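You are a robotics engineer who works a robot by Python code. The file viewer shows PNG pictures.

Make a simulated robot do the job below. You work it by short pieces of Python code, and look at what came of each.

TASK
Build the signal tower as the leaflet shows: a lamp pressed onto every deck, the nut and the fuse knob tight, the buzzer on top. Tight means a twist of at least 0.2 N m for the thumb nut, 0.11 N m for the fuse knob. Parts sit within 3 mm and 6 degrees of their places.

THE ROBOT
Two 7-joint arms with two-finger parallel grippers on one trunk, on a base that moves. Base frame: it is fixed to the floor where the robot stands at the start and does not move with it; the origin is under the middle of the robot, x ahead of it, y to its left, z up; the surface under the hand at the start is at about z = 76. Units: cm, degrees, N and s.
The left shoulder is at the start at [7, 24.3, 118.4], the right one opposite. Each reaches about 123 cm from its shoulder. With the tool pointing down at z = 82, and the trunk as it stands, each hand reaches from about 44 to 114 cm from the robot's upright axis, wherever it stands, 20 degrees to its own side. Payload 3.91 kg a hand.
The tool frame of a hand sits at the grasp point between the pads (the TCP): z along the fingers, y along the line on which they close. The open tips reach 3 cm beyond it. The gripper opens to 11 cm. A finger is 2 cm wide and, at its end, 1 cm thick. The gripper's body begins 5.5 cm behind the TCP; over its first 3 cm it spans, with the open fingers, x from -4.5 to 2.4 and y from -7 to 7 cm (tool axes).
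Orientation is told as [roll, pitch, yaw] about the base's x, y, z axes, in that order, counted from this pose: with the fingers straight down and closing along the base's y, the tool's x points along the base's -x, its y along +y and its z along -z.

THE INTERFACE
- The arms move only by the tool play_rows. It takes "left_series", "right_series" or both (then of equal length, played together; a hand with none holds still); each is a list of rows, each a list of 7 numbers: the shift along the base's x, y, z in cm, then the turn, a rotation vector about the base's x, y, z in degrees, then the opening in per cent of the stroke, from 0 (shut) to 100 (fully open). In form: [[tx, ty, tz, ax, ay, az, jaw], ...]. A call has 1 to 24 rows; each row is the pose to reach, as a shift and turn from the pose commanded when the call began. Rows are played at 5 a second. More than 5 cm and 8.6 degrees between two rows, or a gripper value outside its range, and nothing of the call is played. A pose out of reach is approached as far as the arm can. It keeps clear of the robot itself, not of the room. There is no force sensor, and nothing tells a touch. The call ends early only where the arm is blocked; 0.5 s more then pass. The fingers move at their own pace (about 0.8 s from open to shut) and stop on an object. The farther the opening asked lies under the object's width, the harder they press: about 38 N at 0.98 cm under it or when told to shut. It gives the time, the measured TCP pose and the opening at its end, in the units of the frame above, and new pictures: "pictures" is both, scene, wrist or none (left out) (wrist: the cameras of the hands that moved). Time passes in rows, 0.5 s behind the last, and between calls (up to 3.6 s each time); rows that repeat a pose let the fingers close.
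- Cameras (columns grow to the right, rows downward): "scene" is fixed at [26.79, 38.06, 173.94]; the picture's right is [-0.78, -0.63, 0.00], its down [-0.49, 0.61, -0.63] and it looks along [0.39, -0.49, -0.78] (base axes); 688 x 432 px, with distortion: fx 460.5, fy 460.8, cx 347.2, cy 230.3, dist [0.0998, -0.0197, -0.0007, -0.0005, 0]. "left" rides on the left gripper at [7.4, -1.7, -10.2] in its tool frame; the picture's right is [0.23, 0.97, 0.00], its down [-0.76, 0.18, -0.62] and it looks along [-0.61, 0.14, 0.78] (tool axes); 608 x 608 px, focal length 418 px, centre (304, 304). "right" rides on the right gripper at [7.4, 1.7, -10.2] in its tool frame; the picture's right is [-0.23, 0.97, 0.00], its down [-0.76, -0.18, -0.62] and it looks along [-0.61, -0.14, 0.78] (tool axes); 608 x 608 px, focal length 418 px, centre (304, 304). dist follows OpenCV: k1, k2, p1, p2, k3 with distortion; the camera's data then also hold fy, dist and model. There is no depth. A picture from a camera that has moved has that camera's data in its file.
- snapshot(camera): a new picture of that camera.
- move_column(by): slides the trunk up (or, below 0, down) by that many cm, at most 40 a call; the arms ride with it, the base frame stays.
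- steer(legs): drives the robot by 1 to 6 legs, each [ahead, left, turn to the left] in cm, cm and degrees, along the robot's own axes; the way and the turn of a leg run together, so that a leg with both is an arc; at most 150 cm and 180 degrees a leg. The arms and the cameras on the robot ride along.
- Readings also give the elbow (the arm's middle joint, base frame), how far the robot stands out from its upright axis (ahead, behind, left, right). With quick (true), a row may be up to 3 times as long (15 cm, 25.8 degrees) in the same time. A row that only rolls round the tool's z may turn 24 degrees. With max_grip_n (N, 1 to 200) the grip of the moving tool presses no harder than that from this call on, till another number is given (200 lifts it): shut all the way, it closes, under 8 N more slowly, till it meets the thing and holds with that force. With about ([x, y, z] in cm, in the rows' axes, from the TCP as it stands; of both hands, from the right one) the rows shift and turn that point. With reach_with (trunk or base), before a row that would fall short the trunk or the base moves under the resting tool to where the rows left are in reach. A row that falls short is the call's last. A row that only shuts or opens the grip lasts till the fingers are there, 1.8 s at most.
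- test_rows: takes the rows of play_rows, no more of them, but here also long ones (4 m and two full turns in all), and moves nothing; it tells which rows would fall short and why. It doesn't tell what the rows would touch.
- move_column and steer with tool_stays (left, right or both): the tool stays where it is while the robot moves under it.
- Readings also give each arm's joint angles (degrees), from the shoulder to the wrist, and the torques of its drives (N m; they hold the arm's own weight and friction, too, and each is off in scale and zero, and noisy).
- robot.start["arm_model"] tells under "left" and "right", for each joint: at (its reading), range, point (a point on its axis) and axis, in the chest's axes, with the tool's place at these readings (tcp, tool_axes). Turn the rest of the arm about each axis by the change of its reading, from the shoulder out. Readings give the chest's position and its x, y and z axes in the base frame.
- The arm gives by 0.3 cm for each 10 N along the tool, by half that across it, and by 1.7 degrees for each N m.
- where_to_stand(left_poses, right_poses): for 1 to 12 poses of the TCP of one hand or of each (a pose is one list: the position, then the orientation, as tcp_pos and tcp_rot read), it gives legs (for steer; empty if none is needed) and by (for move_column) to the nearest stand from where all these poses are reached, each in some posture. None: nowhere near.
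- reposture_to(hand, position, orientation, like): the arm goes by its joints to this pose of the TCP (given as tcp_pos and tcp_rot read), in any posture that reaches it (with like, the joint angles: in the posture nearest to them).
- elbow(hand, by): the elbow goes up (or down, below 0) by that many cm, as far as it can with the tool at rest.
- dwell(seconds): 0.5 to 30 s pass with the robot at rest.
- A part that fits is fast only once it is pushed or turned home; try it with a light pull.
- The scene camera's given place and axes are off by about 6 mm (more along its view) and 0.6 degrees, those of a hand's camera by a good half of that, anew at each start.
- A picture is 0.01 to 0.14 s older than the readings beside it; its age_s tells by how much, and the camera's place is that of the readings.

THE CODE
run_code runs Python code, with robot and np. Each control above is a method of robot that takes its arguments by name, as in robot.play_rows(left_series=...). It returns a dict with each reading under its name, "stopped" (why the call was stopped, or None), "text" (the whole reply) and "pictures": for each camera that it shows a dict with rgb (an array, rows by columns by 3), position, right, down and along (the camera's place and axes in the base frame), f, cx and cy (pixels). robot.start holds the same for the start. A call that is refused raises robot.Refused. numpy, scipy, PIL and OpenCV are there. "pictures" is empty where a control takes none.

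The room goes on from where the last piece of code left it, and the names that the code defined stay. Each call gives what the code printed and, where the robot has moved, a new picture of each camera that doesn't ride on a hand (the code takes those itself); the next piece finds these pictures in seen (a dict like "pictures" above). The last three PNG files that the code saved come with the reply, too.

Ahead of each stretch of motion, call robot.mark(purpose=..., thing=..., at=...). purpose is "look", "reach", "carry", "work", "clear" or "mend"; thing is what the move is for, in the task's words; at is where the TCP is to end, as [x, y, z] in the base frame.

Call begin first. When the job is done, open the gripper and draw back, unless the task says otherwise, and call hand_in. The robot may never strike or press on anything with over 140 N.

Request:
begin()

```text
The code runs in /workdir/runs/start0.
time_s: 0.0
left_tcp_pos: [73.83, 3.52, 119.94]
left_tcp_rot: [0.2, 0.0, 0.1]
left_width: 11.01
left_joint angles: [99.1, 30.7, -78.8, 100.8, -79.4, 103.8, -107.8]
left_joint torques: [52.12, -1.35, 18.17, -1.17, 0.26, -0.03, 0.04]
left_elbow: [54.68, 48.56, 126.59]
right_tcp_pos: [50.28, -54.35, 121.68]
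right_tcp_rot: [0.0, 0.1, 0.0]
right_width: 10.99
right_joint angles: [53.6, 88.7, -24.3, 122.8, -74.2, 114.5, -142.9]
right_joint torques: [16.33, 24.83, 15.14, -3.13, 0.03, 0.09, -0.06]
right_elbow: [11.58, -78.32, 119.57]
trunk travel left (down, up): [-62.9, 31.1]
robot x, y, heading: [0.14, -0.16, 0.1]
stands out: [79.5, 27.0, 56.8, 87.0]
chest position: [0.95, -0.4, 118.32]
chest axes: [[1.0, 0.0, -0.0078], [0.0, 1.0, 0.0032], [0.0078, -0.0032, 1.0]]
at 0 s; pictures: scene
```

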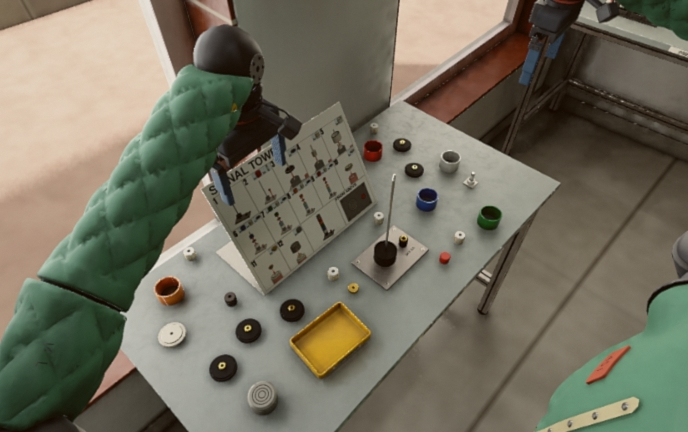

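```python
from PIL import Image
import cv2, json
print(robot.start.keys())
print(robot.start['text'])
print(json.dumps(robot.start['arm_model'], default=str)[:3000])
def save(p,name,scale=1,box=None):
    im=Image.fromarray(p['rgb'] if isinstance(p,dict) else p)
    if box: im=im.crop(box)
    if scale!=1: im=im.resize((int(im.width*scale),int(im.height*scale)),Image.LANCZOS)
    im.save(name)
S=robot.snapshot(camera='scene'); L=robot.snapshot(camera='left'); R=robot.snapshot(camera='right')
print(S.keys(), S['pictures'].keys())
S=S['pictures']['scene'];L=L['pictures']['left'];R=R['pictures']['right']
for p in (S,L,R): print({k:v for k,v in p.items() if k!='rgb'})
save(S,'s.png',3,(110,80,580,432)); save(L,'l.png',1.5); save(R,'r.png',1.5)
```

```text
dict_keys(['stopped', 'text', 'time_s', 'left_tcp_pos', 'left_tcp_rot', 'left_width', 'left_joint angles', 'left_joint torques', 'left_elbow', 'right_tcp_pos', 'right_tcp_rot', 'right_width', 'right_joint angles', 'right_joint torques', 'right_elbow', 'trunk travel left (down, up)', 'robot x, y, heading', 'stands out', 'chest position', 'chest axes', 'pictures', 'arm_model'])
time_s: 0.0
left_tcp_pos: [73.83, 3.52, 119.94]
left_tcp_rot: [0.2, 0.0, 0.1]
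left_width: 11.01
left_joint angles: [99.1, 30.7, -78.8, 100.8, -79.4, 103.8, -107.8]
left_joint torques: [52.12, -1.35, 18.17, -1.17, 0.26, -0.03, 0.04]
left_elbow: [54.68, 48.56, 126.59]
right_tcp_pos: [50.28, -54.35, 121.68]
right_tcp_rot: [0.0, 0.1, 0.0]
right_width: 10.99
right_joint angles: [53.6, 88.7, -24.3, 122.8, -74.2, 114.5, -142.9]
right_joint torques: [16.33, 24.83, 15.14, -3.13, 0.03, 0.09, -0.06]
right_elbow: [11.58, -78.32, 119.57]
trunk travel left (down, up): [-62.9, 31.1]
robot x, y, heading: [0.14, -0.16, 0.1]
stands out: [79.5, 27.0, 56.8, 87.0]
chest position: [0.95, -0.4, 118.32]
chest axes: [[1.0, 0.0, -0.0078], [0.0, 1.0, 0.0032], [0.0078, -0.0032, 1.0]]
{"left": {"at": [99.15, 30.72, -78.75, 100.79, -79.36, 103.76, -107.82], "range": [[-66.0, 170.0], [-23.0, 147.0], [-147.0, 147.0], [2.0, 144.0], [-164.0, 164.0], [-115.0, 115.0], [-172.0, 172.0]], "point": [[6.07, 15.96, 0.07], [6.07, 24.63, 0.04], [19.82, 32.92, 2.34], [53.63, 49.15, 8.74], [61.74, 35.68, 13.4], [71.74, 4.35, 21.78], [71.83, 4.32, 16.28]], "axis": [[0.0, -1.0, 0.0032], [-0.1667, 0.0031, 0.986], [-0.8476, -0.5113, -0.1417], [0.2617, -0.1707, -0.9499], [-0.2946, 0.9231, -0.2471], [0.9516, 0.3071, 0.0126], [-0.0149, 0.0052, 0.9999]], "slides": [false, false, false, false, false, false, false], "tcp": [72.03, 4.25, 2.78], "tool_axes": [[-0.9999, -0.0011, -0.0149], [-0.001, 1.0, -0.0052], [0.0149, -0.0052, -0.9999]]}, "right": {"at": [53.6, 88.69, -24.34, 122.8, -74.17, 114.52, -142.93], "range": [[-66.0, 170.0], [-23.0, 147.0], [-147.0, 147.0], [2.0, 144.0], [-164.0, 164.0], [-115.0, 115.0], [-172.0, 172.0]], "point": [[6.07, -15.21, 0.17], [6.07, -23.87, 0.2], [6.37, -40.09, 0.03], [10.29, -77.9, 1.49], [23.6, -72.2, 9.19], [48.04, -53.5, 23.52], [48.12, -53.53, 18.02]], "axis":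 [[0.0, -1.0, 0.0032], [-0.5871, -0.0026, -0.8095], [0.0184, -0.9998, -0.0102], [-0.4953, -0.018, 0.8685], [0.72, 0.5508, 0.4221], [-0.6027, 0.7979, -0.0131], [0.0141, -0.0058, -0.9999]], "slides": [false, false, false, false, false, false, false], "tcp": [48.31, -53.61, 4.52], "tool_axes": [[-0.9999, -0.0001, -0.0141], [0.0, 1.0, -0.0058], [0.0141, -0.0058, -0.9999]]}}
dict_keys(['stopped', 'text', 'taken', 'pictures']) dict_keys(['scene'])
{'position': array([ 26.79,  38.06, 173.94]), 'right': array([-0.7803, -0.6253,  0.    ]), 'down': array([-0.4874,  0.6082, -0.6265]), 'along': array([ 0.3918, -0.4889, -0.7794]), 'f': 460.5, 'cx': 347.2, 'cy': 230.3, 'fy': 460.8, 'dist': array([ 0.0998, -0.0197, -0.0007, -0.0005,  0.    ]), 'model': 'radial', 'age_s': 0.08}
{'position': array([ 66.76,   1.68, 130.24]), 'right': array([-2.297e-01,  9.732e-01,  4.000e-04]), 'down': array([0.7621, 0.1796, 0.622 ]), 'along': array([ 0.6054,  0.1433, -0.7829]), 'f': 417.9, 'cx': 304.0, 'cy': 304.0, 'age_s': 0.038}
{'position': array([ 42.85, -52.65, 132.01]), 'right': array([0.2273, 0.9739, 0.    ]), 'down': array([ 0.7637, -0.1783,  0.6205]), 'along': array([ 0.6043, -0.141 , -0.7842]), 'f': 417.9, 'cx': 304.0, 'cy': 304.0, 'age_s': 0.044}
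at 0 s; pictures: s.png, l.png, r.png
```

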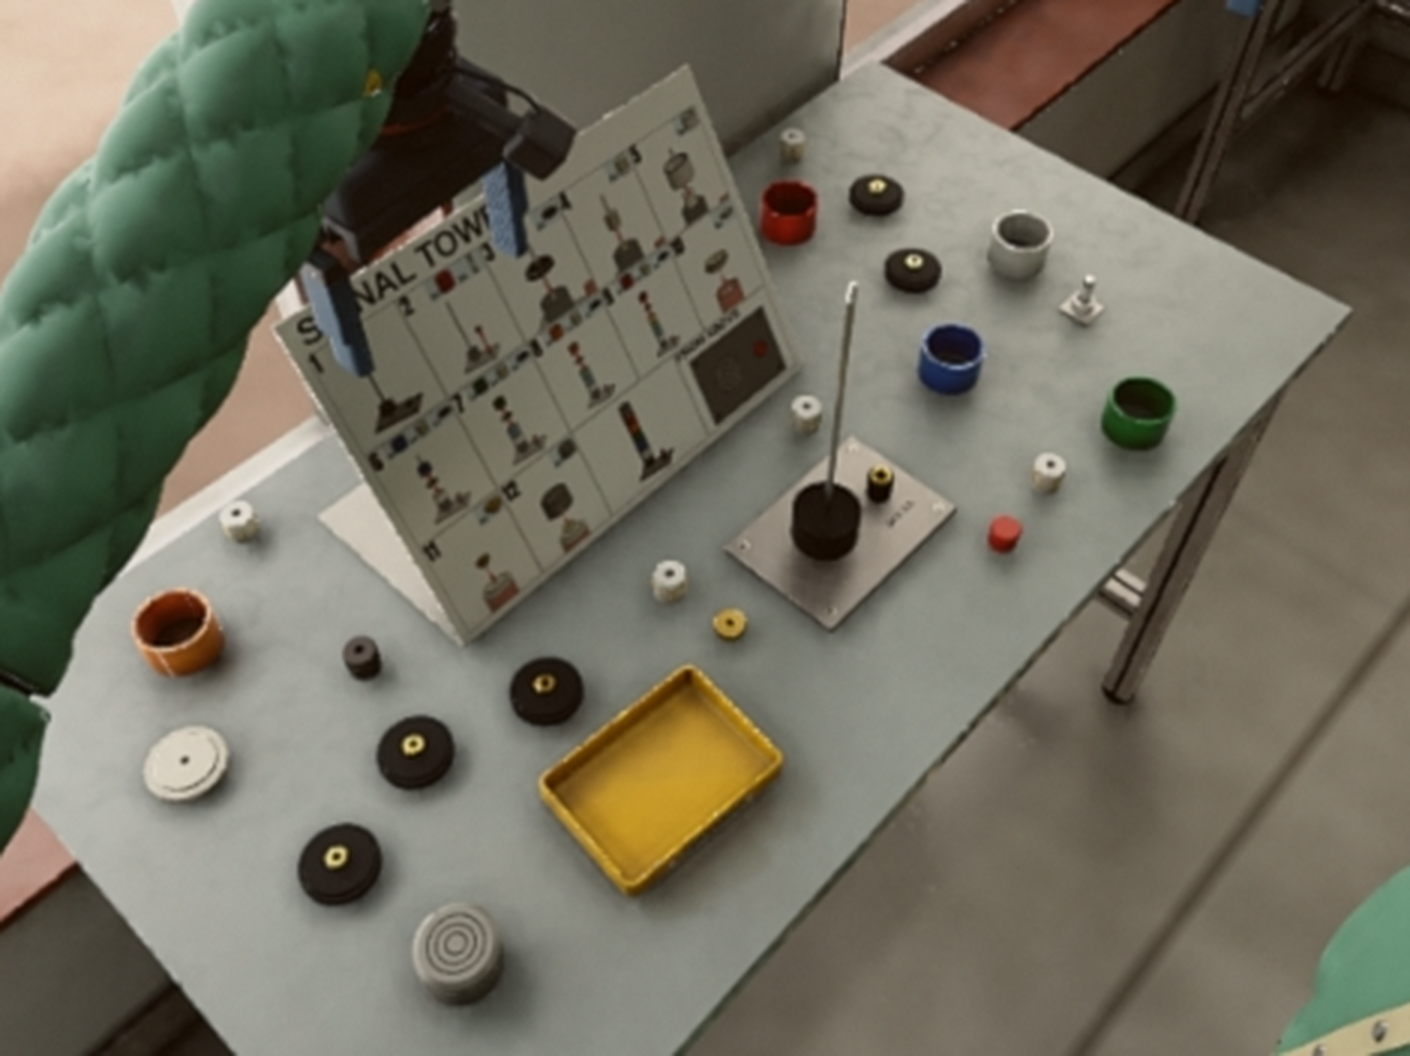

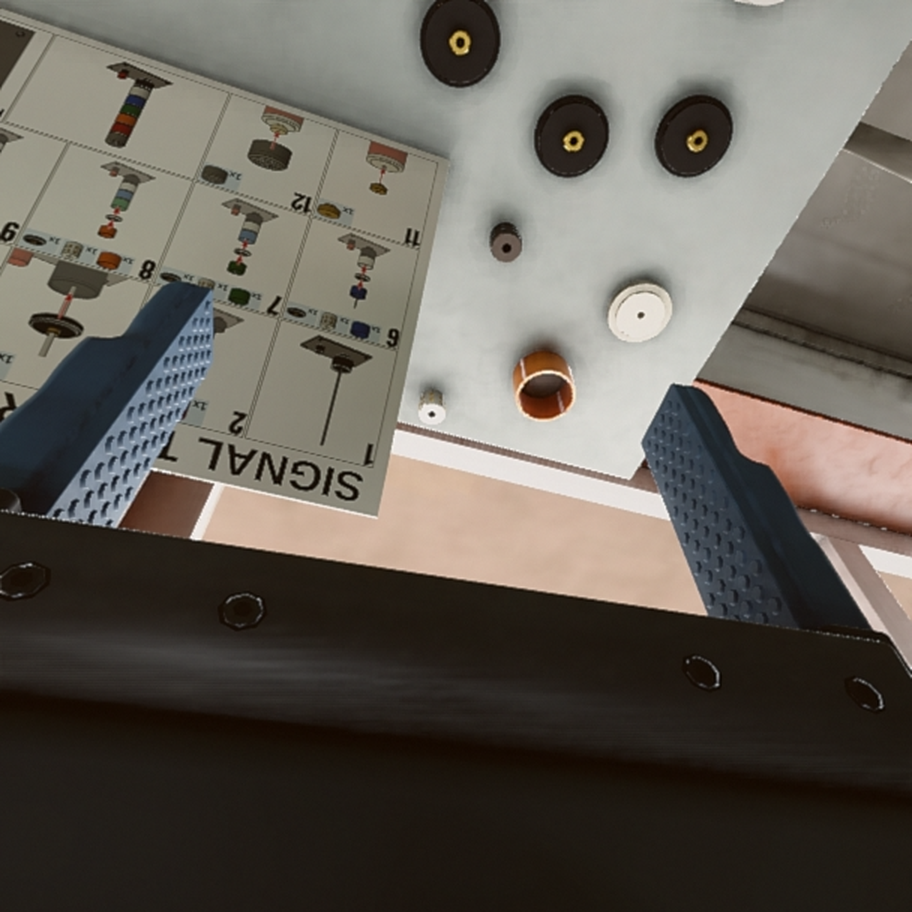

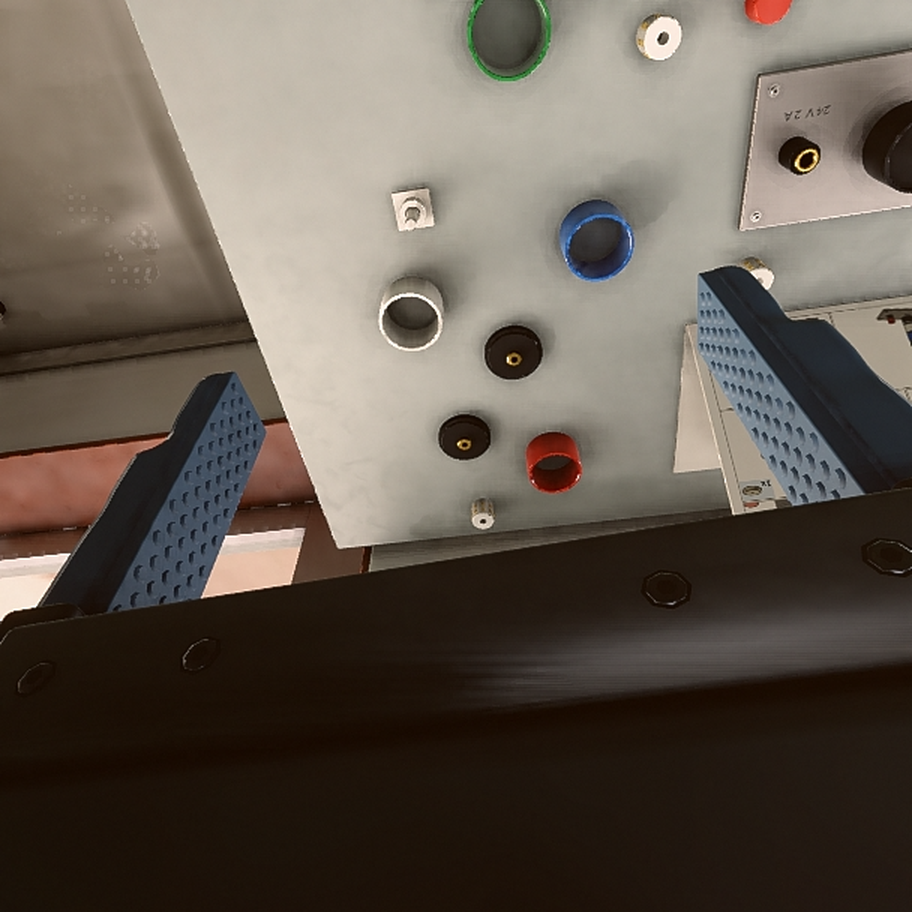

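```python
from scipy.spatial.transform import Rotation as Rot
def ray(p,u,v):
    if 'dist' in p:
        K=np.array([[p['f'],0,p['cx']],[0,p['fy'],p['cy']],[0,0,1]])
        x,y=cv2.undistortPoints(np.array([[[u,v]]],float),K,np.array(p['dist']))[0,0]
    else: x,y=(u-p['cx'])/p['f'],(v-p['cy'])/p['f']
    d=p['right']*x+p['down']*y+p['along']; return d/np.linalg.norm(d)
def onz(p,u,v,z):
    d=ray(p,u,v); return p['position']+d*(z-p['position'][2])/d[2]
def proj(p,X):
    X=np.atleast_2d(np.array(X,float))-p['position']
    c=np.stack([X@p['right'],X@p['down'],X@p['along']],1)
    x,y=c[:,0]/c[:,2],c[:,1]/c[:,2]
    if 'dist' in p:
        k1,k2,p1,p2,k3=p['dist']; r2=x*x+y*y; s=1+k1*r2+k2*r2*r2+k3*r2**3
        x,y=x*s+2*p1*x*y+p2*(r2+2*x*x), y*s+p1*(r2+2*y*y)+2*p2*x*y
    return np.stack([p['cx']+p['f']*x,p['cy']+p.get('fy',p['f'])*y],1)
def tri(obs):
    A=np.zeros((3,3));b=np.zeros(3)
    for p,u,v in obs:
        d=ray(p,u,v);M=np.eye(3)-np.outer(d,d);A+=M;b+=M@p['position']
    X=np.linalg.solve(A,b)
    return X,[np.round(proj(p,X)[0]-[u,v],1) for p,u,v in obs]
np.set_printoptions(precision=2,suppress=True,linewidth=160)
def s3(u,v): return (110+u/3-.5+1/6,80+v/3-.5+1/6)
sc=dict(lampA=(238,515),orange=(177,620),cap=(185,760),dark=(361,650),deck1=(545,683),deck2=(414,744),deck3=(336,856),buzzer=(456,944),lampB=(670,573),nut=(730,621),lampC=(806,407),knob=(1004,529),lampD=(1049,466),green=(1139,400),blue=(952,348),fuse=(1088,280),clear=(1021,232),deck4=(914,262),deck5=(877,187),red=(789,200),lampE=(793,137),rodtop=(852,285),holder=(880,476))
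for k,(u,v) in sc.items(): print(k,onz(S,*s3(u,v),78))
l15=lambda u,v:(u/1.5-.17,v/1.5-.17)
for k,(u,v) in dict(lampA=(432,412),cap=(641,315),dark=(507,248),deck1=(460,42),deck2=(574,141),deck3=(697,141)).items(): print(k,tri([(S,*s3(*sc[k])),(L,*l15(u,v))]))
for k,(u,v) in dict(lampE=(483,521),deck5=(464,444),deck4=(514,359),lampD=(663,38),holder=(807,160),fuse=(410,219)).items(): print(k,tri([(S,*s3(*sc[k])),(R,*l15(u,v))]))
im=Image.fromarray(L['rgb']).crop((0,0,310,350)).rotate(180).resize((1240,1400),Image.LANCZOS); im.save('l.png')
save(S,'s.png',7,(195,95,385,300))
```

```text
lampA [102.18   8.47  78.  ]
orange [97.66 18.14 78.  ]
cap [87.25 25.37 78.  ]
dark [84.17 11.04 78.  ]
deck1 [70.75  4.18 78.  ]
deck2 [74.92 14.09 78.  ]
deck3 [72.85 23.49 78.  ]
buzzer [61.69 22.59 78.  ]
lampB [69.71 -9.83 78.  ]
nut [62.93 -9.29 78.  ]
lampC [ 71.65 -31.57  78.  ]
knob [ 50.45 -31.04  78.  ]
lampD [ 50.95 -39.37  78.  ]
green [ 48.51 -51.11  78.  ]
blue [ 65.24 -46.09  78.  ]
fuse [ 59.8 -62.   78. ]
clear [ 68.49 -63.95  78.  ]
deck4 [ 74.53 -53.62  78.  ]
deck5 [ 83.82 -60.63  78.  ]
red [ 89.81 -53.28  78.  ]
lampE [ 95.57 -61.69  78.  ]
rodtop [ 77.48 -47.13  78.  ]
holder [ 61.86 -29.19  78.  ]
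lampA (array([103.72,   7.82,  75.89]), [array([0.3, 0.2]), array([0. , 0.7])])
cap (array([88.72, 24.97, 75.33]), [array([0.8, 0.3]), array([0.2, 1.4])])
dark (array([84.99, 10.56, 76.45]), [array([0.4, 0.1]), array([0.2, 0.9])])
deck1 (array([71.52,  3.25, 75.88]), [array([ 1.1, -0.1]), array([1.3, 2.5])])
deck2 (array([75.78, 13.48, 75.94]), [array([0.8, 0.1]), array([0.5, 1.7])])
deck3 (array([73.63, 23.04, 75.85]), [array([1.3, 0.2]), array([0.5, 2.4])])
lampE (array([ 95.35, -61.6 ,  77.84]), [array([0.3, 0.8]), array([-0. ,  1.6])])
deck5 (array([ 84.05, -61.37,  77.07]), [array([0.4, 0.8]), array([0.1, 1.7])])
deck4 (array([ 74.6 , -54.14,  77.32]), [array([0.5, 0.6]), array([0.2, 1.6])])
lampD (array([ 50.68, -39.19,  78.21]), [array([0.7, 0.4]), array([0.4, 2.2])])
holder (array([ 61.33, -28.54,  78.87]), [array([0.6, 0.5]), array([0.2, 1.8])])
fuse (array([ 58.69, -60.1 ,  79.71]), [array([1.4, 1. ]), array([1.2, 4.2])])
at 0 s; pictures: l.png, s.png
```

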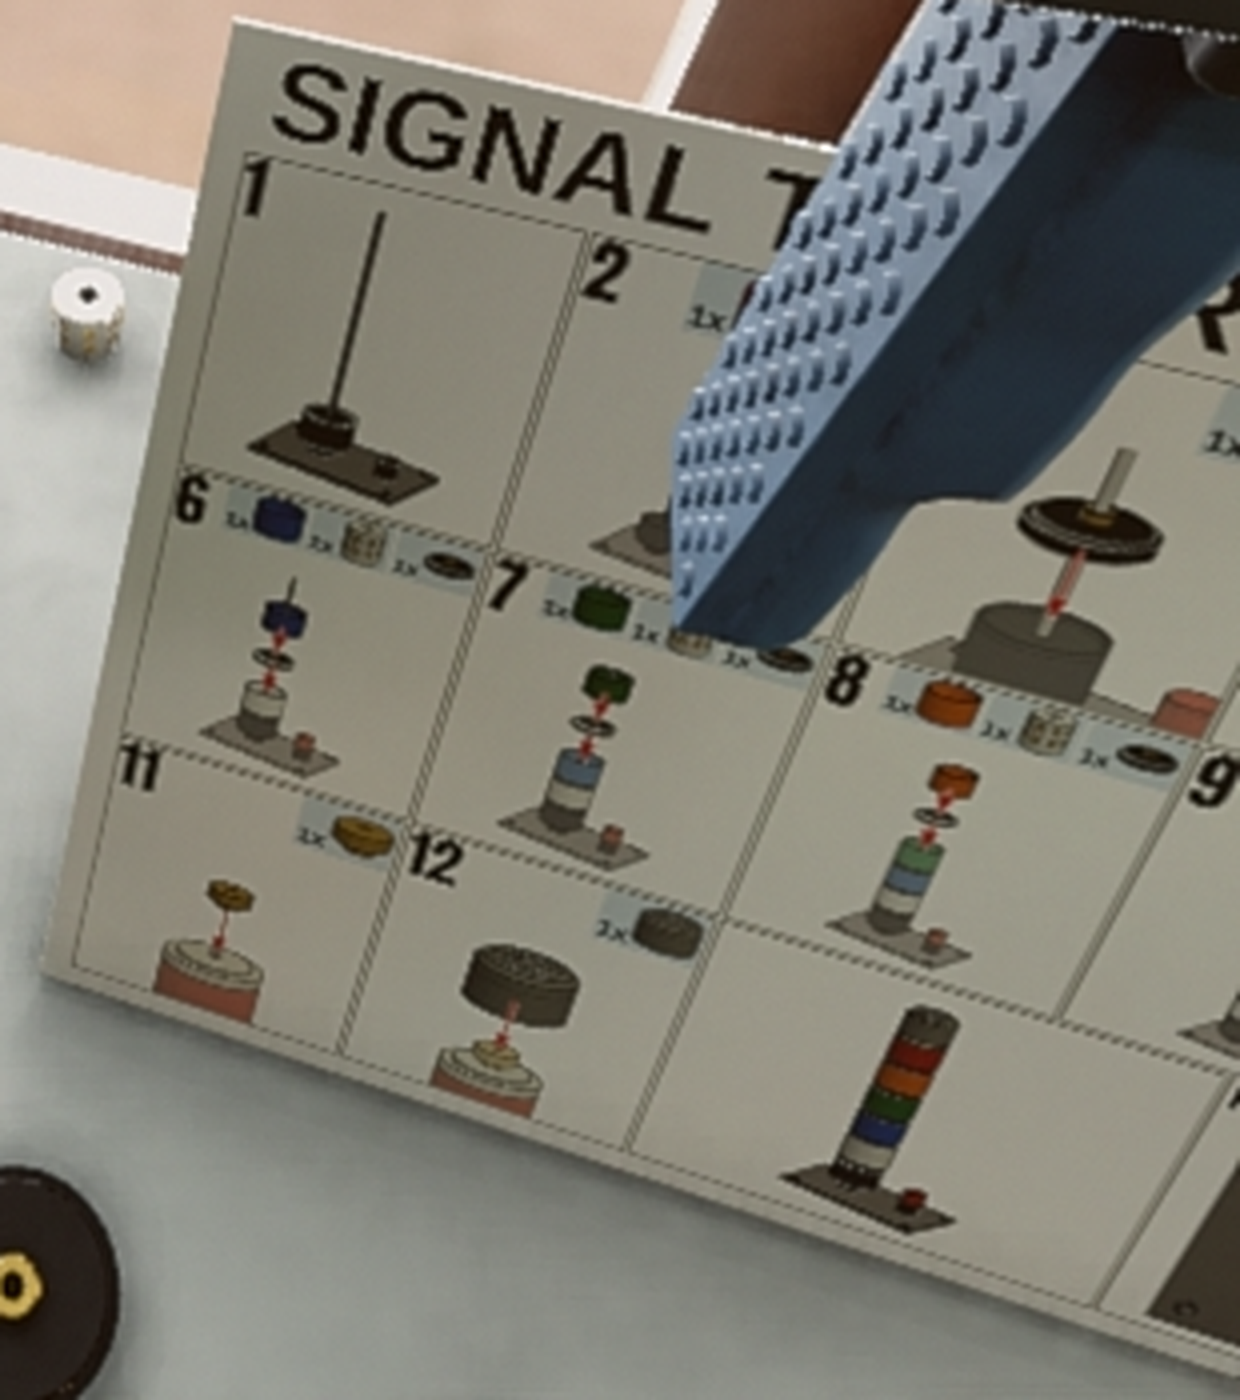

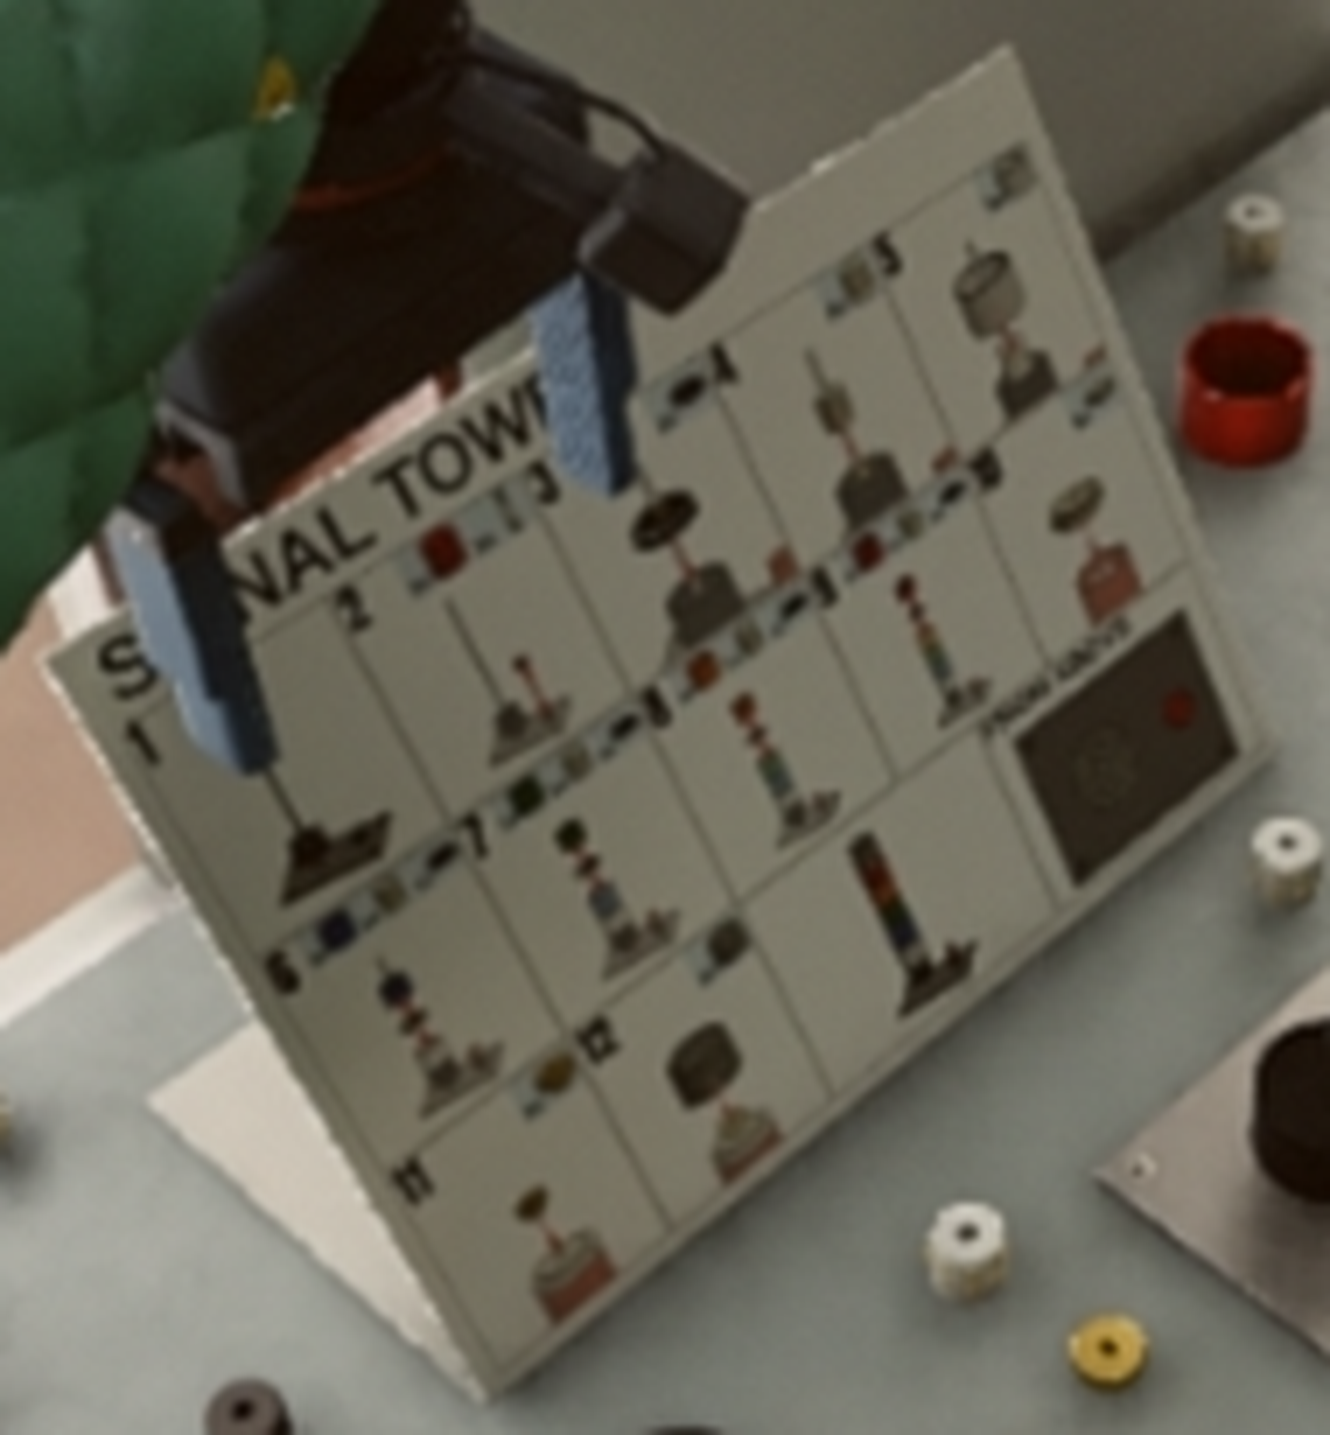

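```python
def snap(cam,n=4):
    ps=[robot.snapshot(camera=cam)['pictures'][cam] for _ in range(n)]
    p=dict(ps[-1]); p['rgb']=np.mean([q['rgb'] for q in ps],0).round().astype(np.uint8); return p
S=snap('scene',6);L=snap('left');R=snap('right')
def crop(p,c,h,s,gamma=1):
    u,v=int(round(c[0])),int(round(c[1]))
    a=p['rgb'] if isinstance(p,dict) else p
    if gamma!=1: a=(255*(a/255.)**gamma).astype(np.uint8)
    return Image.fromarray(a).crop((u-h,v-h,u+h,v+h)).resize((int(2*h*s),int(2*h*s)),Image.BICUBIC)
def sheet(ims,name,cols=4):
    w=max(i.width for i in ims);h=max(i.height for i in ims);rows=(len(ims)+cols-1)//cols
    o=Image.new('RGB',(w*cols,h*rows))
    for i,m in enumerate(ims): o.paste(m,((i%cols)*w,(i//cols)*h))
    o.save(name)
sheet([crop(S,s3(*sc[k]),20,9,.7) for k in ['fuse','holder','knob','nut','rodtop','deck3','cap','lampB','dark','buzzer','lampD','blue']],'a.png')
sheet([crop(R,l15(*c),36,6,.7) for c in [(412,210),(803,158),(663,38),(514,355),(597,240),(760,30)]],'b.png',3)
sheet([crop(S,(255,110),90,4,.5),crop(S,(560,40),90,4,.5)],'c.png',2)
```

```text
at 0 s; pictures: a.png, b.png, c.png
```

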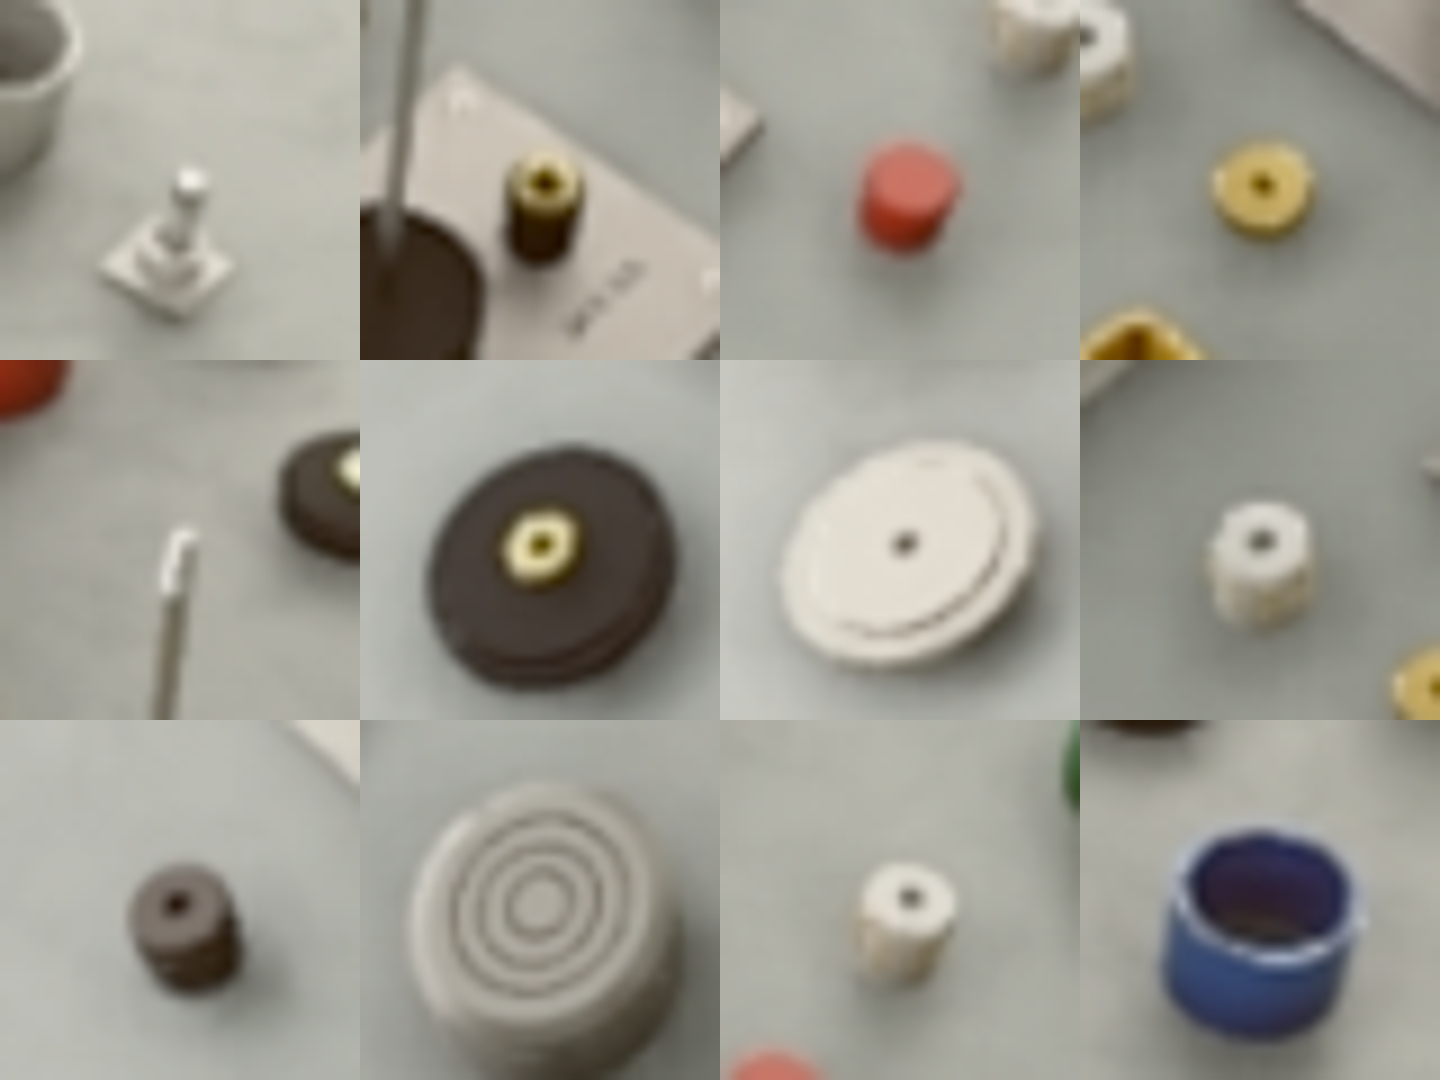

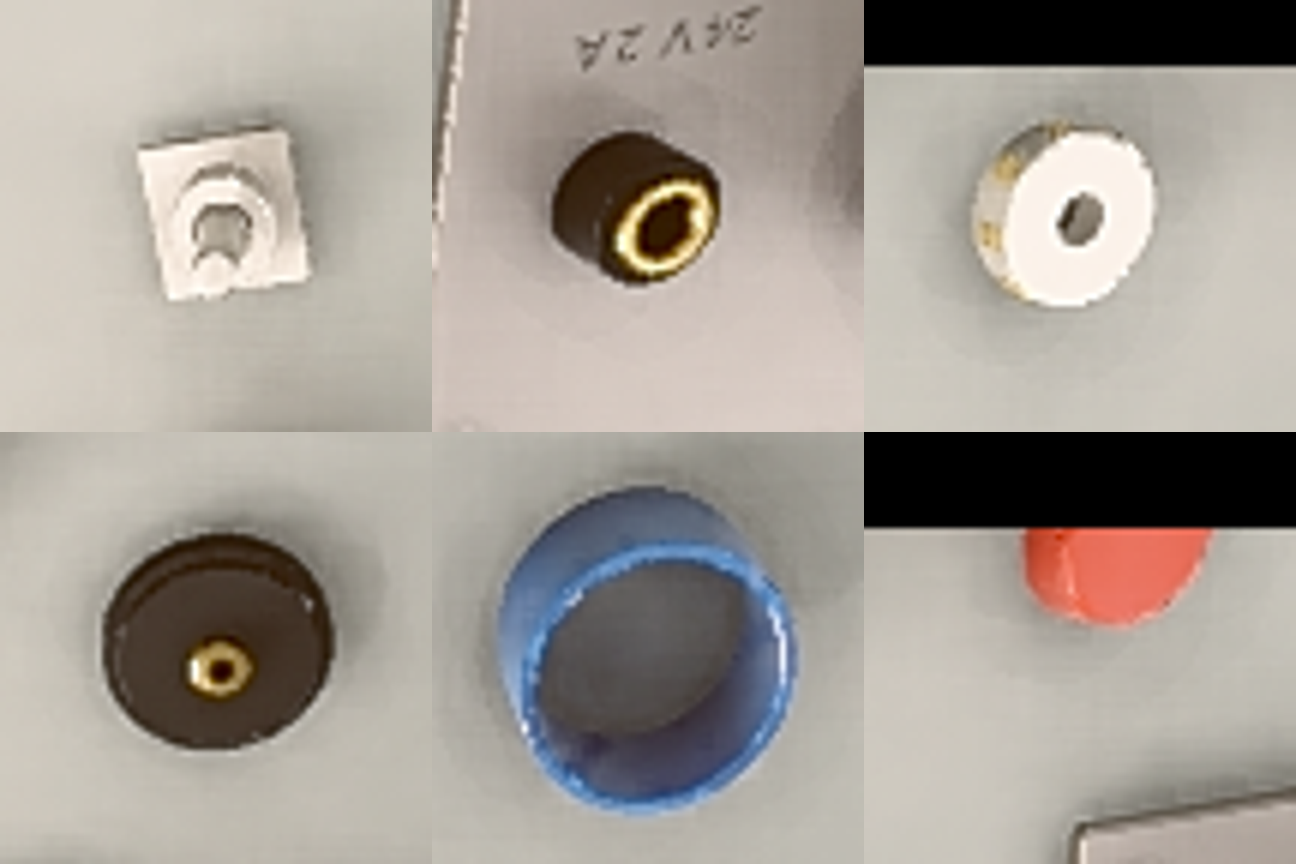

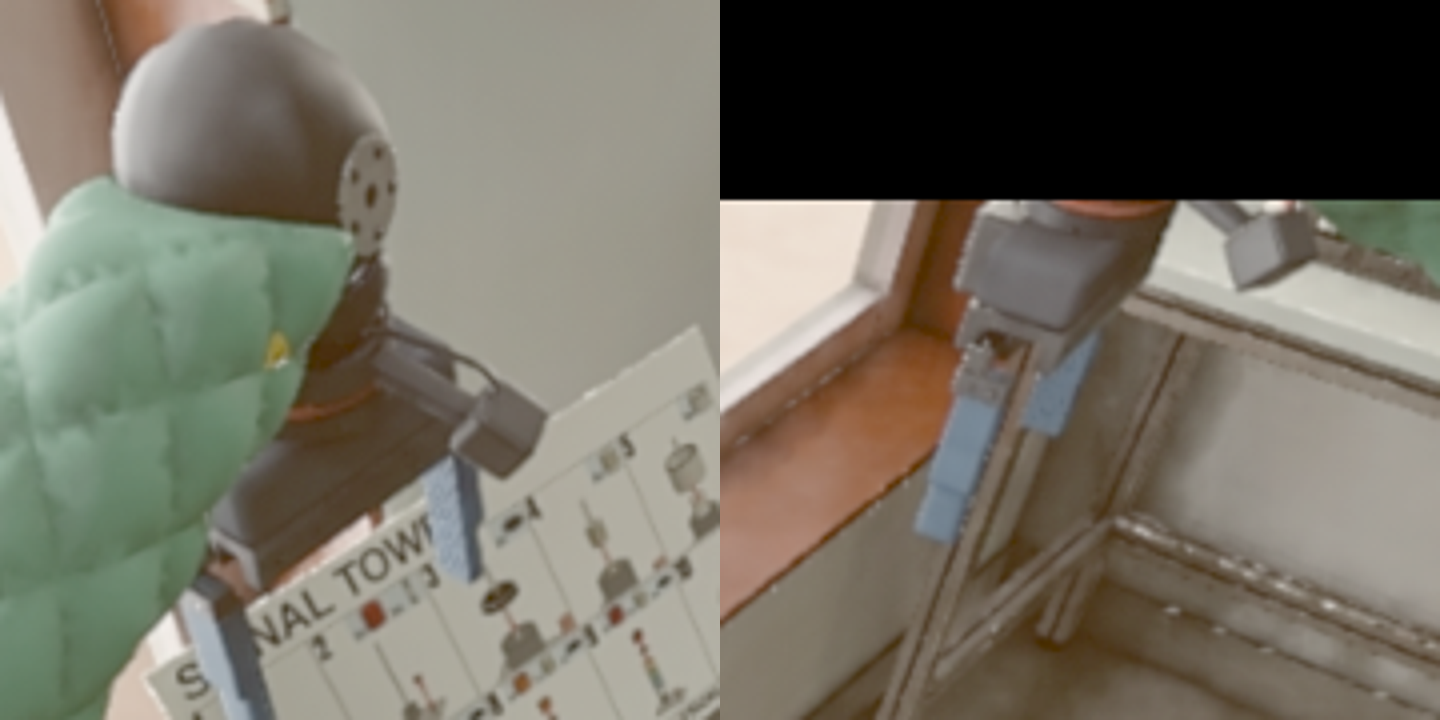

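```python
cS=lambda k,u,v:(round(s3(*sc[k])[0])-20+u/9-.5, round(s3(*sc[k])[1])-20+v/9-.5)
top=cS('rodtop',182,530-360); bot=cS('holder',388-360,255)
for z in (78,79,80): print(z,onz(S,*bot,z))
for z in (98,100,102,104): print(z,onz(S,*top,z))
for c in [(725,548),(852,438),(957,510),(832,628)]: print('plate',onz(S,*s3(*c),76.3))
for c in [(758,75),(740,230)]: print('plateR',onz(R,*l15(*c),76.3))
for c in [(465,643),(800,370),(320,517)]: print('leaf',onz(S,*s3(*c),76))
print('leaf top L',tri([(S,*s3(275,322)),(L,*l15(377,516))]))
for c in [(543,785),(688,668),(782,760),(632,888)]: print('tray',onz(S,*s3(*c),78.5))
for c in [(1351,310),(875,62),(680,1050),(35,800)]: print('table',onz(S,*s3(*c),76))
AM=robot.start['arm_model']
R0=np.diag([-1.,1,-1])
def rpy2R(r): return Rot.from_euler('xyz',r,degrees=True).as_matrix()@R0
def R2rpy(M): return Rot.from_matrix(M@R0.T).as_euler('xyz',degrees=True)
def fk(h,q,chest=None,full=False):
    m=AM[h]; Rm=np.eye(3); t=np.zeros(3); pts=[]
    for i in range(7):
        a=np.array(m['axis'][i]);a=a/np.linalg.norm(a);p=np.array(m['point'][i])
        pts.append(Rm@p+t)
        Ri=Rot.from_rotvec(a*np.radians(q[i]-m['at'][i])).as_matrix()
        t=Rm@(p-Ri@p)+t; Rm=Rm@Ri
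    P=Rm@np.array(m['tcp'])+t; M=Rm@np.array(m['tool_axes']).T
    c=chest or ST; C=np.array(c['chest axes']).T; o=np.array(c['chest position'])
    if full: return C@P+o,C@M,[C@x+o for x in pts]
    return C@P+o,C@M
ST=robot.start
for h in ('left','right'):
    P,M=fk(h,ST[h+'_joint angles']);print(P,R2rpy(M),ST[h+'_tcp_pos'],ST[h+'_tcp_rot'])
import inspect
print([x for x in dir(robot) if not x.startswith('_')])
r=robot.test_rows(right_series=[[0,0,-20,0,0,0,50]]);print(r)
```

```text
78 [ 63.98 -24.33  78.  ]
79 [ 63.6  -23.68  79.  ]
80 [ 63.21 -23.02  80.  ]
98 [ 67.15 -29.73  98.  ]
100 [ 66.08 -27.94 100.  ]
102 [ 65.02 -26.15 102.  ]
104 [ 63.96 -24.37 104.  ]
plate [ 68.43 -15.6   76.3 ]
plate [ 66.96 -32.42  76.3 ]
plate [ 55.12 -31.47  76.3 ]
plate [ 56.63 -14.85  76.3 ]
plateR [ 54.8  -31.73  76.3 ]
plateR [ 66.7  -32.53  76.3 ]
leaf [79.28  4.83 76.  ]
leaf [ 75.78 -36.41  76.  ]
leaf [98.11  3.64 76.  ]
leaf top L (array([ 94.78,   3.15, 101.78]), [array([0.4, 0.6]), array([-0.3,  1.6])])
tray [64.81 10.63 78.5 ]
tray [62.66 -3.61 78.5 ]
tray [52.21 -1.98 78.5 ]
tray [54.63 12.35 78.5 ]
table [ 38.72 -75.85  76.  ]
table [ 97.62 -80.51  76.  ]
table [45.74 17.87 76.  ]
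table [94.46 33.73 76.  ]
[ 73.     3.84 120.45] [-0.02 -0.36  0.07] [73.83, 3.52, 119.94] [0.2, 0.0, 0.1]
[ 49.3  -54.03 122.32] [-0.16 -0.43 -0.05] [50.28, -54.35, 121.68] [0.0, 0.1, 0.0]
['Refused', 'start']
{'stopped': None, 'text': 'every row is in reach', 'every row is in reach': '', 'pictures': {}}
at 0 s; pictures: scene
```

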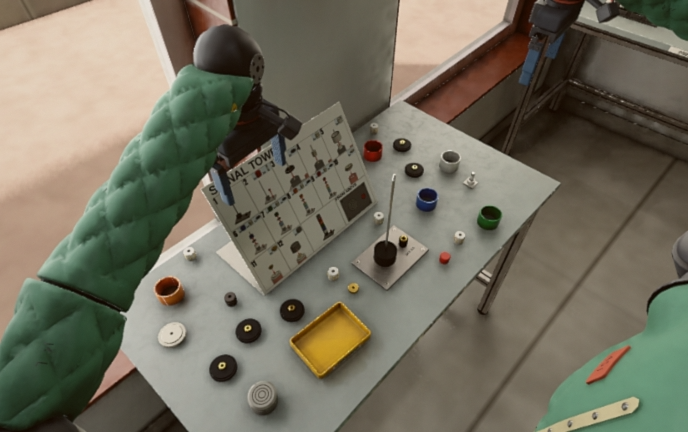

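```python
from scipy.optimize import least_squares
def ori(psi,th):
    p,t=np.radians([psi,th]); a=np.array([np.cos(p),np.sin(p),0]); up=np.array([0,0,1.])
    z=a*np.sin(t)-up*np.cos(t); x=a*np.cos(t)+up*np.sin(t)
    return np.stack([x,np.cross(z,x),z],1)
def ik(h,P,M,q0,w=0.02):
    rg=np.array(AM[h]['range'])
    def f(q):
        p,m=fk(h,q); return np.r_[p-P,Rot.from_matrix(m@M.T).as_rotvec()*30,w*(q-q0)*0.1]
    s=least_squares(f,np.clip(q0,rg[:,0]+2,rg[:,1]-2),bounds=(rg[:,0]+1,rg[:,1]-1))
    return s.x,np.linalg.norm(s.fun[:6]),fk(h,s.x,full=True)[2][3]
for h,psis in (('right',(0,30,60,90,120,150)),('left',(0,-30,-60,-90,-120))):
    for psi in psis:
        q=np.array(ST[h+'_joint angles']);q[6]=0
        for z in (108,82):
            M=ori(psi,50); q,e,el=ik(h,np.array([62.5,-22,z])-2*M[:,2],M,q)
            print(h,psi,z,q.round(0),round(e,2),el.round(0))
# camera box + body overlay on scene picture
from PIL import ImageDraw
P=np.array(ST['left_tcp_pos']);M=rpy2R(ST['left_tcp_rot'])
im=crop(S,(255,110),90,6,.5);d=ImageDraw.Draw(im)
def box(c,ax,lo,hi,col):
    V=[c+ax@np.array([x,y,z]) for x in (lo[0],hi[0]) for y in (lo[1],hi[1]) for z in (lo[2],hi[2])]
    uv=(proj(S,V)+.5-[165,20])*6
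    for i in range(8):
        for b in (1,2,4):
            if not i&b: d.line([*uv[i],*uv[i|b]],fill=col)
box(L['position'],np.stack([L['right'],L['down'],L['along']],1),(-1.5,-1.5,-2.4),(1.5,1.5,0),'red')
box(P,M,(-4.5,-7,-8.5),(2.4,7,-5.5),'yellow');box(P,M,(-1,5.5,-5.5),(1,6.5,3),'cyan');box(P,M,(-1,-6.5,-5.5),(1,-5.5,3),'cyan')
im.save('a.png')
```

```text
right 0 108 [  47.   48.  -36.  143. -144.  105.   59.] 0.6 [ 37. -63.  95.]
right 0 82 [  94.   54. -126.  136. -163.   72.  106.] 2.02 [ 41. -66. 119.]
right 30 108 [  38.   56.  -24.  141. -122.   80.   32.] 0.0 [ 29. -68.  95.]
right 30 82 [  12.   55.  -31.  134. -147.   56.   28.] 0.0 [ 17. -68.  87.]
right 60 108 [ 37.  60. -23. 132. -94.  69.  -4.] 0.0 [ 27. -70.  98.]
right 60 82 [  15.   59.  -30.  126. -108.   50.  -18.] 0.0 [ 18. -70.  91.]
right 90 108 [ 40.  53. -22. 122. -73.  83. -35.] 0.0 [ 31. -67.  95.]
right 90 82 [ 20.  52. -28. 116. -84.  71. -55.] 0.0 [ 22. -66.  87.]
right 120 108 [ 46.  44. -25. 112. -61. 105. -54.] 0.0 [ 38. -61.  93.]
right 120 82 [ 28.  45. -31. 106. -76.  96. -76.] 0.0 [ 29. -61.  85.]
right 150 108 [ 62.  47. -48. 104. -49. 114. -79.] 0.0 [ 43. -62. 102.]
right 150 82 [ 48.  47. -56.  99. -68. 106. -98.] 0.0 [ 38. -62.  93.]
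left 0 108 [  82.    5.  -80.  117. -144.  114.   94.] 0.0 [ 61.  25. 111.]
left 0 82 [  69.    7.  -98.  111. -162.  102.  102.] 0.0 [57. 27. 98.]
left -30 108 [  76.   13.  -74.  123. -143.   92.   68.] 0.0 [ 59.  33. 106.]
left -30 82 [  69.   16.  -98.  117. -163.   75.   81.] 0.0 [57. 35. 99.]
left -60 108 [  72.   19.  -69.  121. -127.   71.   37.] 0.0 [ 57.  39. 104.]
left -60 82 [  55.   22.  -80.  116. -147.   56.   34.] 0.0 [49. 41. 89.]
left -90 108 [ 74.  22. -69. 114. -96.  59.  -3.] 0.0 [ 57.  41. 106.]
left -90 82 [  59.   24.  -80.  108. -108.   46.  -13.] 0.0 [51. 43. 93.]
left -120 108 [ 71.  17. -64. 102. -73.  74. -40.] 0.0 [ 57.  37. 103.]
left -120 82 [ 57.  18. -73.  97. -82.  66. -55.] 0.0 [51. 38. 90.]
at 0 s; pictures: a.png
```

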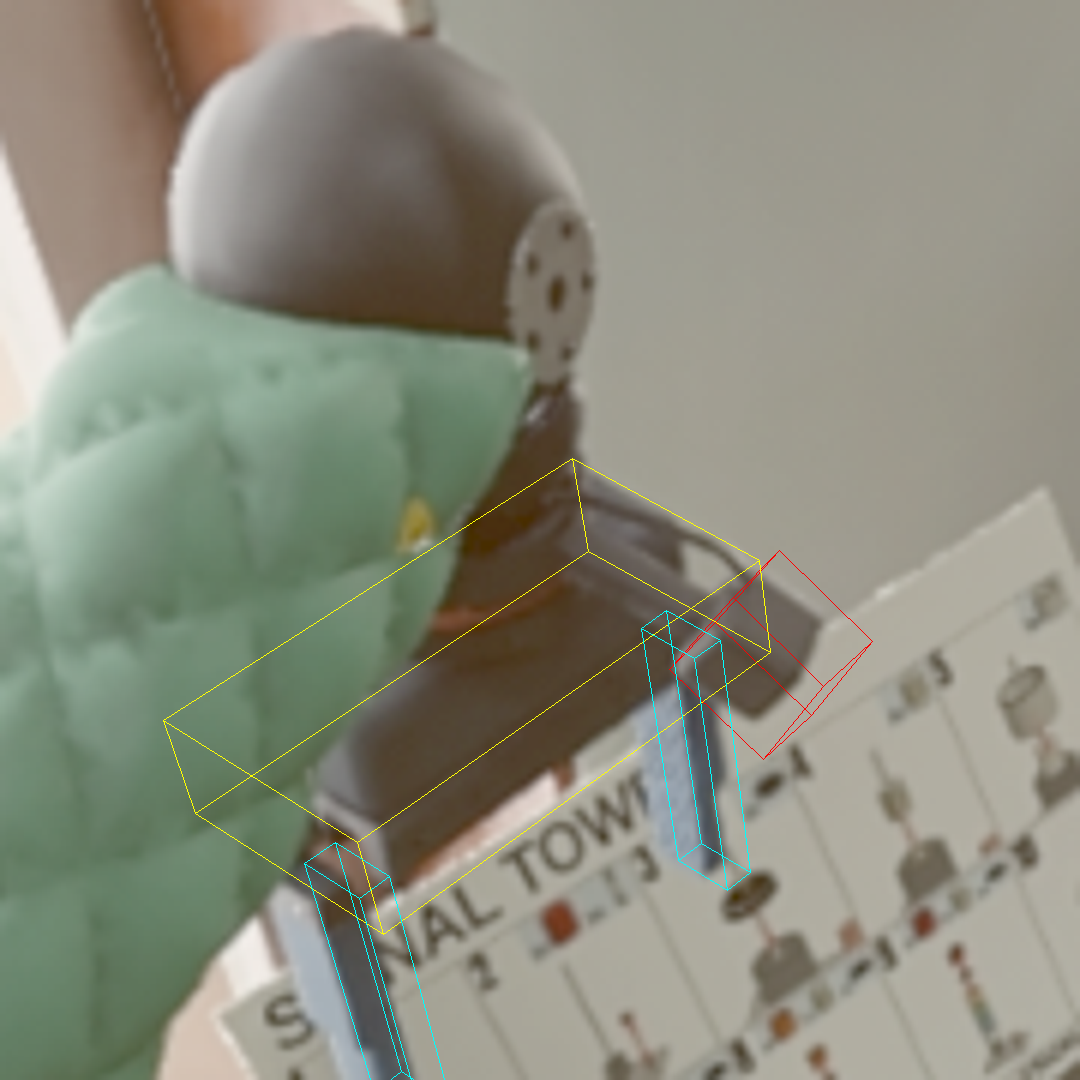

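```python
from scipy.ndimage import gaussian_filter1d
GZ=2.0
def pose(s):
    M=ori(s[3],s[4]); return np.array(s[:3],float)-GZ*M[:,2],M
def state_from(r,h,psi_hint):
    M=rpy2R(r[h+'_tcp_rot']);P=np.array(r[h+'_tcp_pos'])+GZ*M[:,2]
    y=M[:,1]; psi=np.degrees(np.arctan2(y[0],-y[1])); psi=psi_hint+(psi-psi_hint+180)%360-180
    a=np.array([np.cos(np.radians(psi)),np.sin(np.radians(psi)),0])
    return np.array([*P,psi,np.degrees(np.arctan2(M[:,2]@a,-M[2,2])),np.degrees(np.arcsin(y[2]))])
CUR={};CMD={}
for h,ph in (('left',-180),('right',180)):
    s=state_from(ST,h,ph); CUR[h]=np.r_[s[:5],100.]; CMD[h]=(np.array(ST[h+'_tcp_pos']),rpy2R(ST[h+'_tcp_rot']))
print(CUR)
def plan(h,wps,v=4.0,w=7.5,sm=0.5,ease=1.5,start=None):
    """wps: [x,y,z,psi,theta,jaw,(speed cm/row)]"""
    pts=[np.array(CUR[h] if start is None else start,float)];ts=[0.]
    for q in wps:
        vv=q[6] if len(q)>6 else v; q=np.array(q[:6],float);p=pts[-1]
        ang=np.hypot(q[3]-p[3],q[4]-p[4])
        dd=max(np.linalg.norm(q[:3]-p[:3]),np.linalg.norm(pose(q)[0]-pose(p)[0]))
        ts.append(ts[-1]+max(dd/vv,ang/w,abs(q[5]-p[5])/30,1e-3));pts.append(q)
    pts=np.array(pts);T=ts[-1];tt=np.linspace(0,T,600)
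    D=np.stack([np.interp(tt,ts,pts[:,k]) for k in range(6)],1)
    if sm>0 and len(wps)>1:
        sg=min(sm/T*600,60);n=int(4*sg)+1
        E=np.vstack([2*D[0]-D[n:0:-1],D,2*D[-1]-D[-2:-n-2:-1]]);D=gaussian_filter1d(E,sg,axis=0)[n:-n]
    e=min(ease,T);N=max(1,int(np.ceil(T+e)));x=np.linspace(0,N,400)
    vel=np.clip(np.minimum(x,N-x)/max(e,1e-3),0,1)+1e-6;c=np.cumsum(vel);c=(c-c[0])/(c[-1]-c[0])*T
    u=np.interp(np.arange(1,N+1),x,c)
    out=np.stack([np.interp(u,tt,D[:,k]) for k in range(6)],1);out[-1]=pts[-1]
    return list(out)
def rows_of(h,states):
    P0,M0=CMD[h];o=[]
    for s in states:
        P,M=pose(s);o.append([*map(float,P-P0),*map(float,Rot.from_matrix(M@M0.T).as_rotvec(degrees=True)),float(np.clip(s[5],0,100))])
    return o
LAST=dict(ST);LOG=[]
def rep(r,h):
    s=state_from(r,h,CUR[h][3])
    print(f"t={r['time_s']} {h} G={s[:3]} err={s[:3]-CUR[h][:3]} psi/th/roll={s[3:]} w={r[h+'_width']} q={np.round(r[h+'_joint angles'])} tq={r[h+'_joint torques']} el={r[h+'_elbow']}")
def play(left=None,right=None,quiet=False,**kw):
    global LAST,ST
    ser={h:list(s) for h,s in (('left',left),('right',right)) if s is not None}
    n=max(len(s) for s in ser.values())
    for h in ser: ser[h]+= [ser[h][-1]]*(n-len(ser[h]))
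    k=int(np.ceil(n/24));step=int(np.ceil(n/k))
    for i in range(0,n,step):
        r=robot.play_rows(**{h+'_series':rows_of(h,s[i:i+step]) for h,s in ser.items()},**kw)
        for h,s in ser.items():
            CUR[h]=np.array(s[i:i+step][-1]);CMD[h]=pose(CUR[h])
        LAST={**LAST,**r};LOG.append(r)
        if r['stopped']:
            print('STOPPED',r['text']);raise RuntimeError('stopped')
    if not quiet:
        for h in ser: rep(r,h)
    return r
PICS={}
def shot(name,cam,n=3):
    p=snap(cam,n);p['cam']=cam
    if cam!='scene': p['P']=np.array(LAST[cam+'_tcp_pos']);p['M']=rpy2R(LAST[cam+'_tcp_rot']);p['w']=LAST[cam+'_width']
    PICS[name]=p;return p
shot('S0','scene');shot('L0','left');shot('R0','right')
robot.mark(purpose='reach',thing='fuse',at=[58.5,-61.8,81.5])
pr=plan('right',[[57,-60.5,97,75,45,30]])
pl=[np.r_[CUR['left'][:5],j] for j in (90,80,70)]
print(len(pr),robot.test_rows(right_series=rows_of('right',pr))['text'])
r=play(left=pl,right=pr);print(r['text'])
save(shot('R1','right'),'r.png',1.5)
Image.fromarray(shot('L1','left')['rgb']).crop((0,0,310,350)).rotate(180).resize((1240,1400),Image.LANCZOS).save('l.png')
```

```text
{'left': array([  73.83,    3.53,  117.94, -179.9 ,   -0.  ,  100.  ]), 'right': array([ 50.28, -54.35, 119.68, 180.  ,   0.1 , 100.  ])}
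17 every row is in reach
t=5.0 left G=[ 73.81   3.64 118.12] err=[-0.02  0.12  0.18] psi/th/roll=[-179.9    0.    -0.2] w=7.66 q=[ 100.   31.  -80.  101.  -78.  102. -108.] tq=[48.27, -2.16, 16.96, -1.61, 0.23, 0.05, -0.01] el=[54.07, 49.25, 127.85]
t=5.0 right G=[ 56.8  -60.36  97.11] err=[-0.2   0.14  0.11] psi/th/roll=[74.91 45.1  -0.21] w=3.29 q=[ 50. 100. -62. 107. -41.  64. -82.] tq=[12.71, 29.87, 18.92, -0.05, 0.48, -0.03, -0.01] el=[3.43, -77.87, 123.74]
time_s: 5.0
left_tcp_pos: [73.81, 3.65, 120.12]
left_tcp_rot: [-0.2, 0.0, 0.1]
left_width: 7.66
left_joint angles: [100.5, 31.2, -80.4, 101.0, -78.4, 102.3, -108.2]
left_joint torques: [48.27, -2.16, 16.96, -1.61, 0.23, 0.05, -0.01]
left_elbow: [54.07, 49.25, 127.85]
right_tcp_pos: [56.44, -61.73, 98.52]
right_tcp_rot: [-0.3, 45.1, -105.3]
right_width: 3.29
right_joint angles: [50.4, 99.9, -62.3, 107.3, -41.4, 64.0, -82.3]
right_joint torques: [12.71, 29.87, 18.92, -0.05, 0.48, -0.03, -0.01]
right_elbow: [3.43, -77.87, 123.74]
left joints allow a turn about the tool's z of: [60.0, -310.0]
right joints allow a turn about the tool's z of: [320.0, -90.0]
trunk travel left (down, up): [-62.9, 31.1]
robot x, y, heading: [0.14, -0.16, 0.1]
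stands out: [79.4, 27.0, 57.0, 86.7]
chest position: [0.81, -0.49, 118.35]
chest axes: [[1.0, 0.0, -0.0073], [0.0, 1.0, 0.0036], [0.0073, -0.0036, 1.0]]
at 5 s; pictures: scene, r.png, l.png
```

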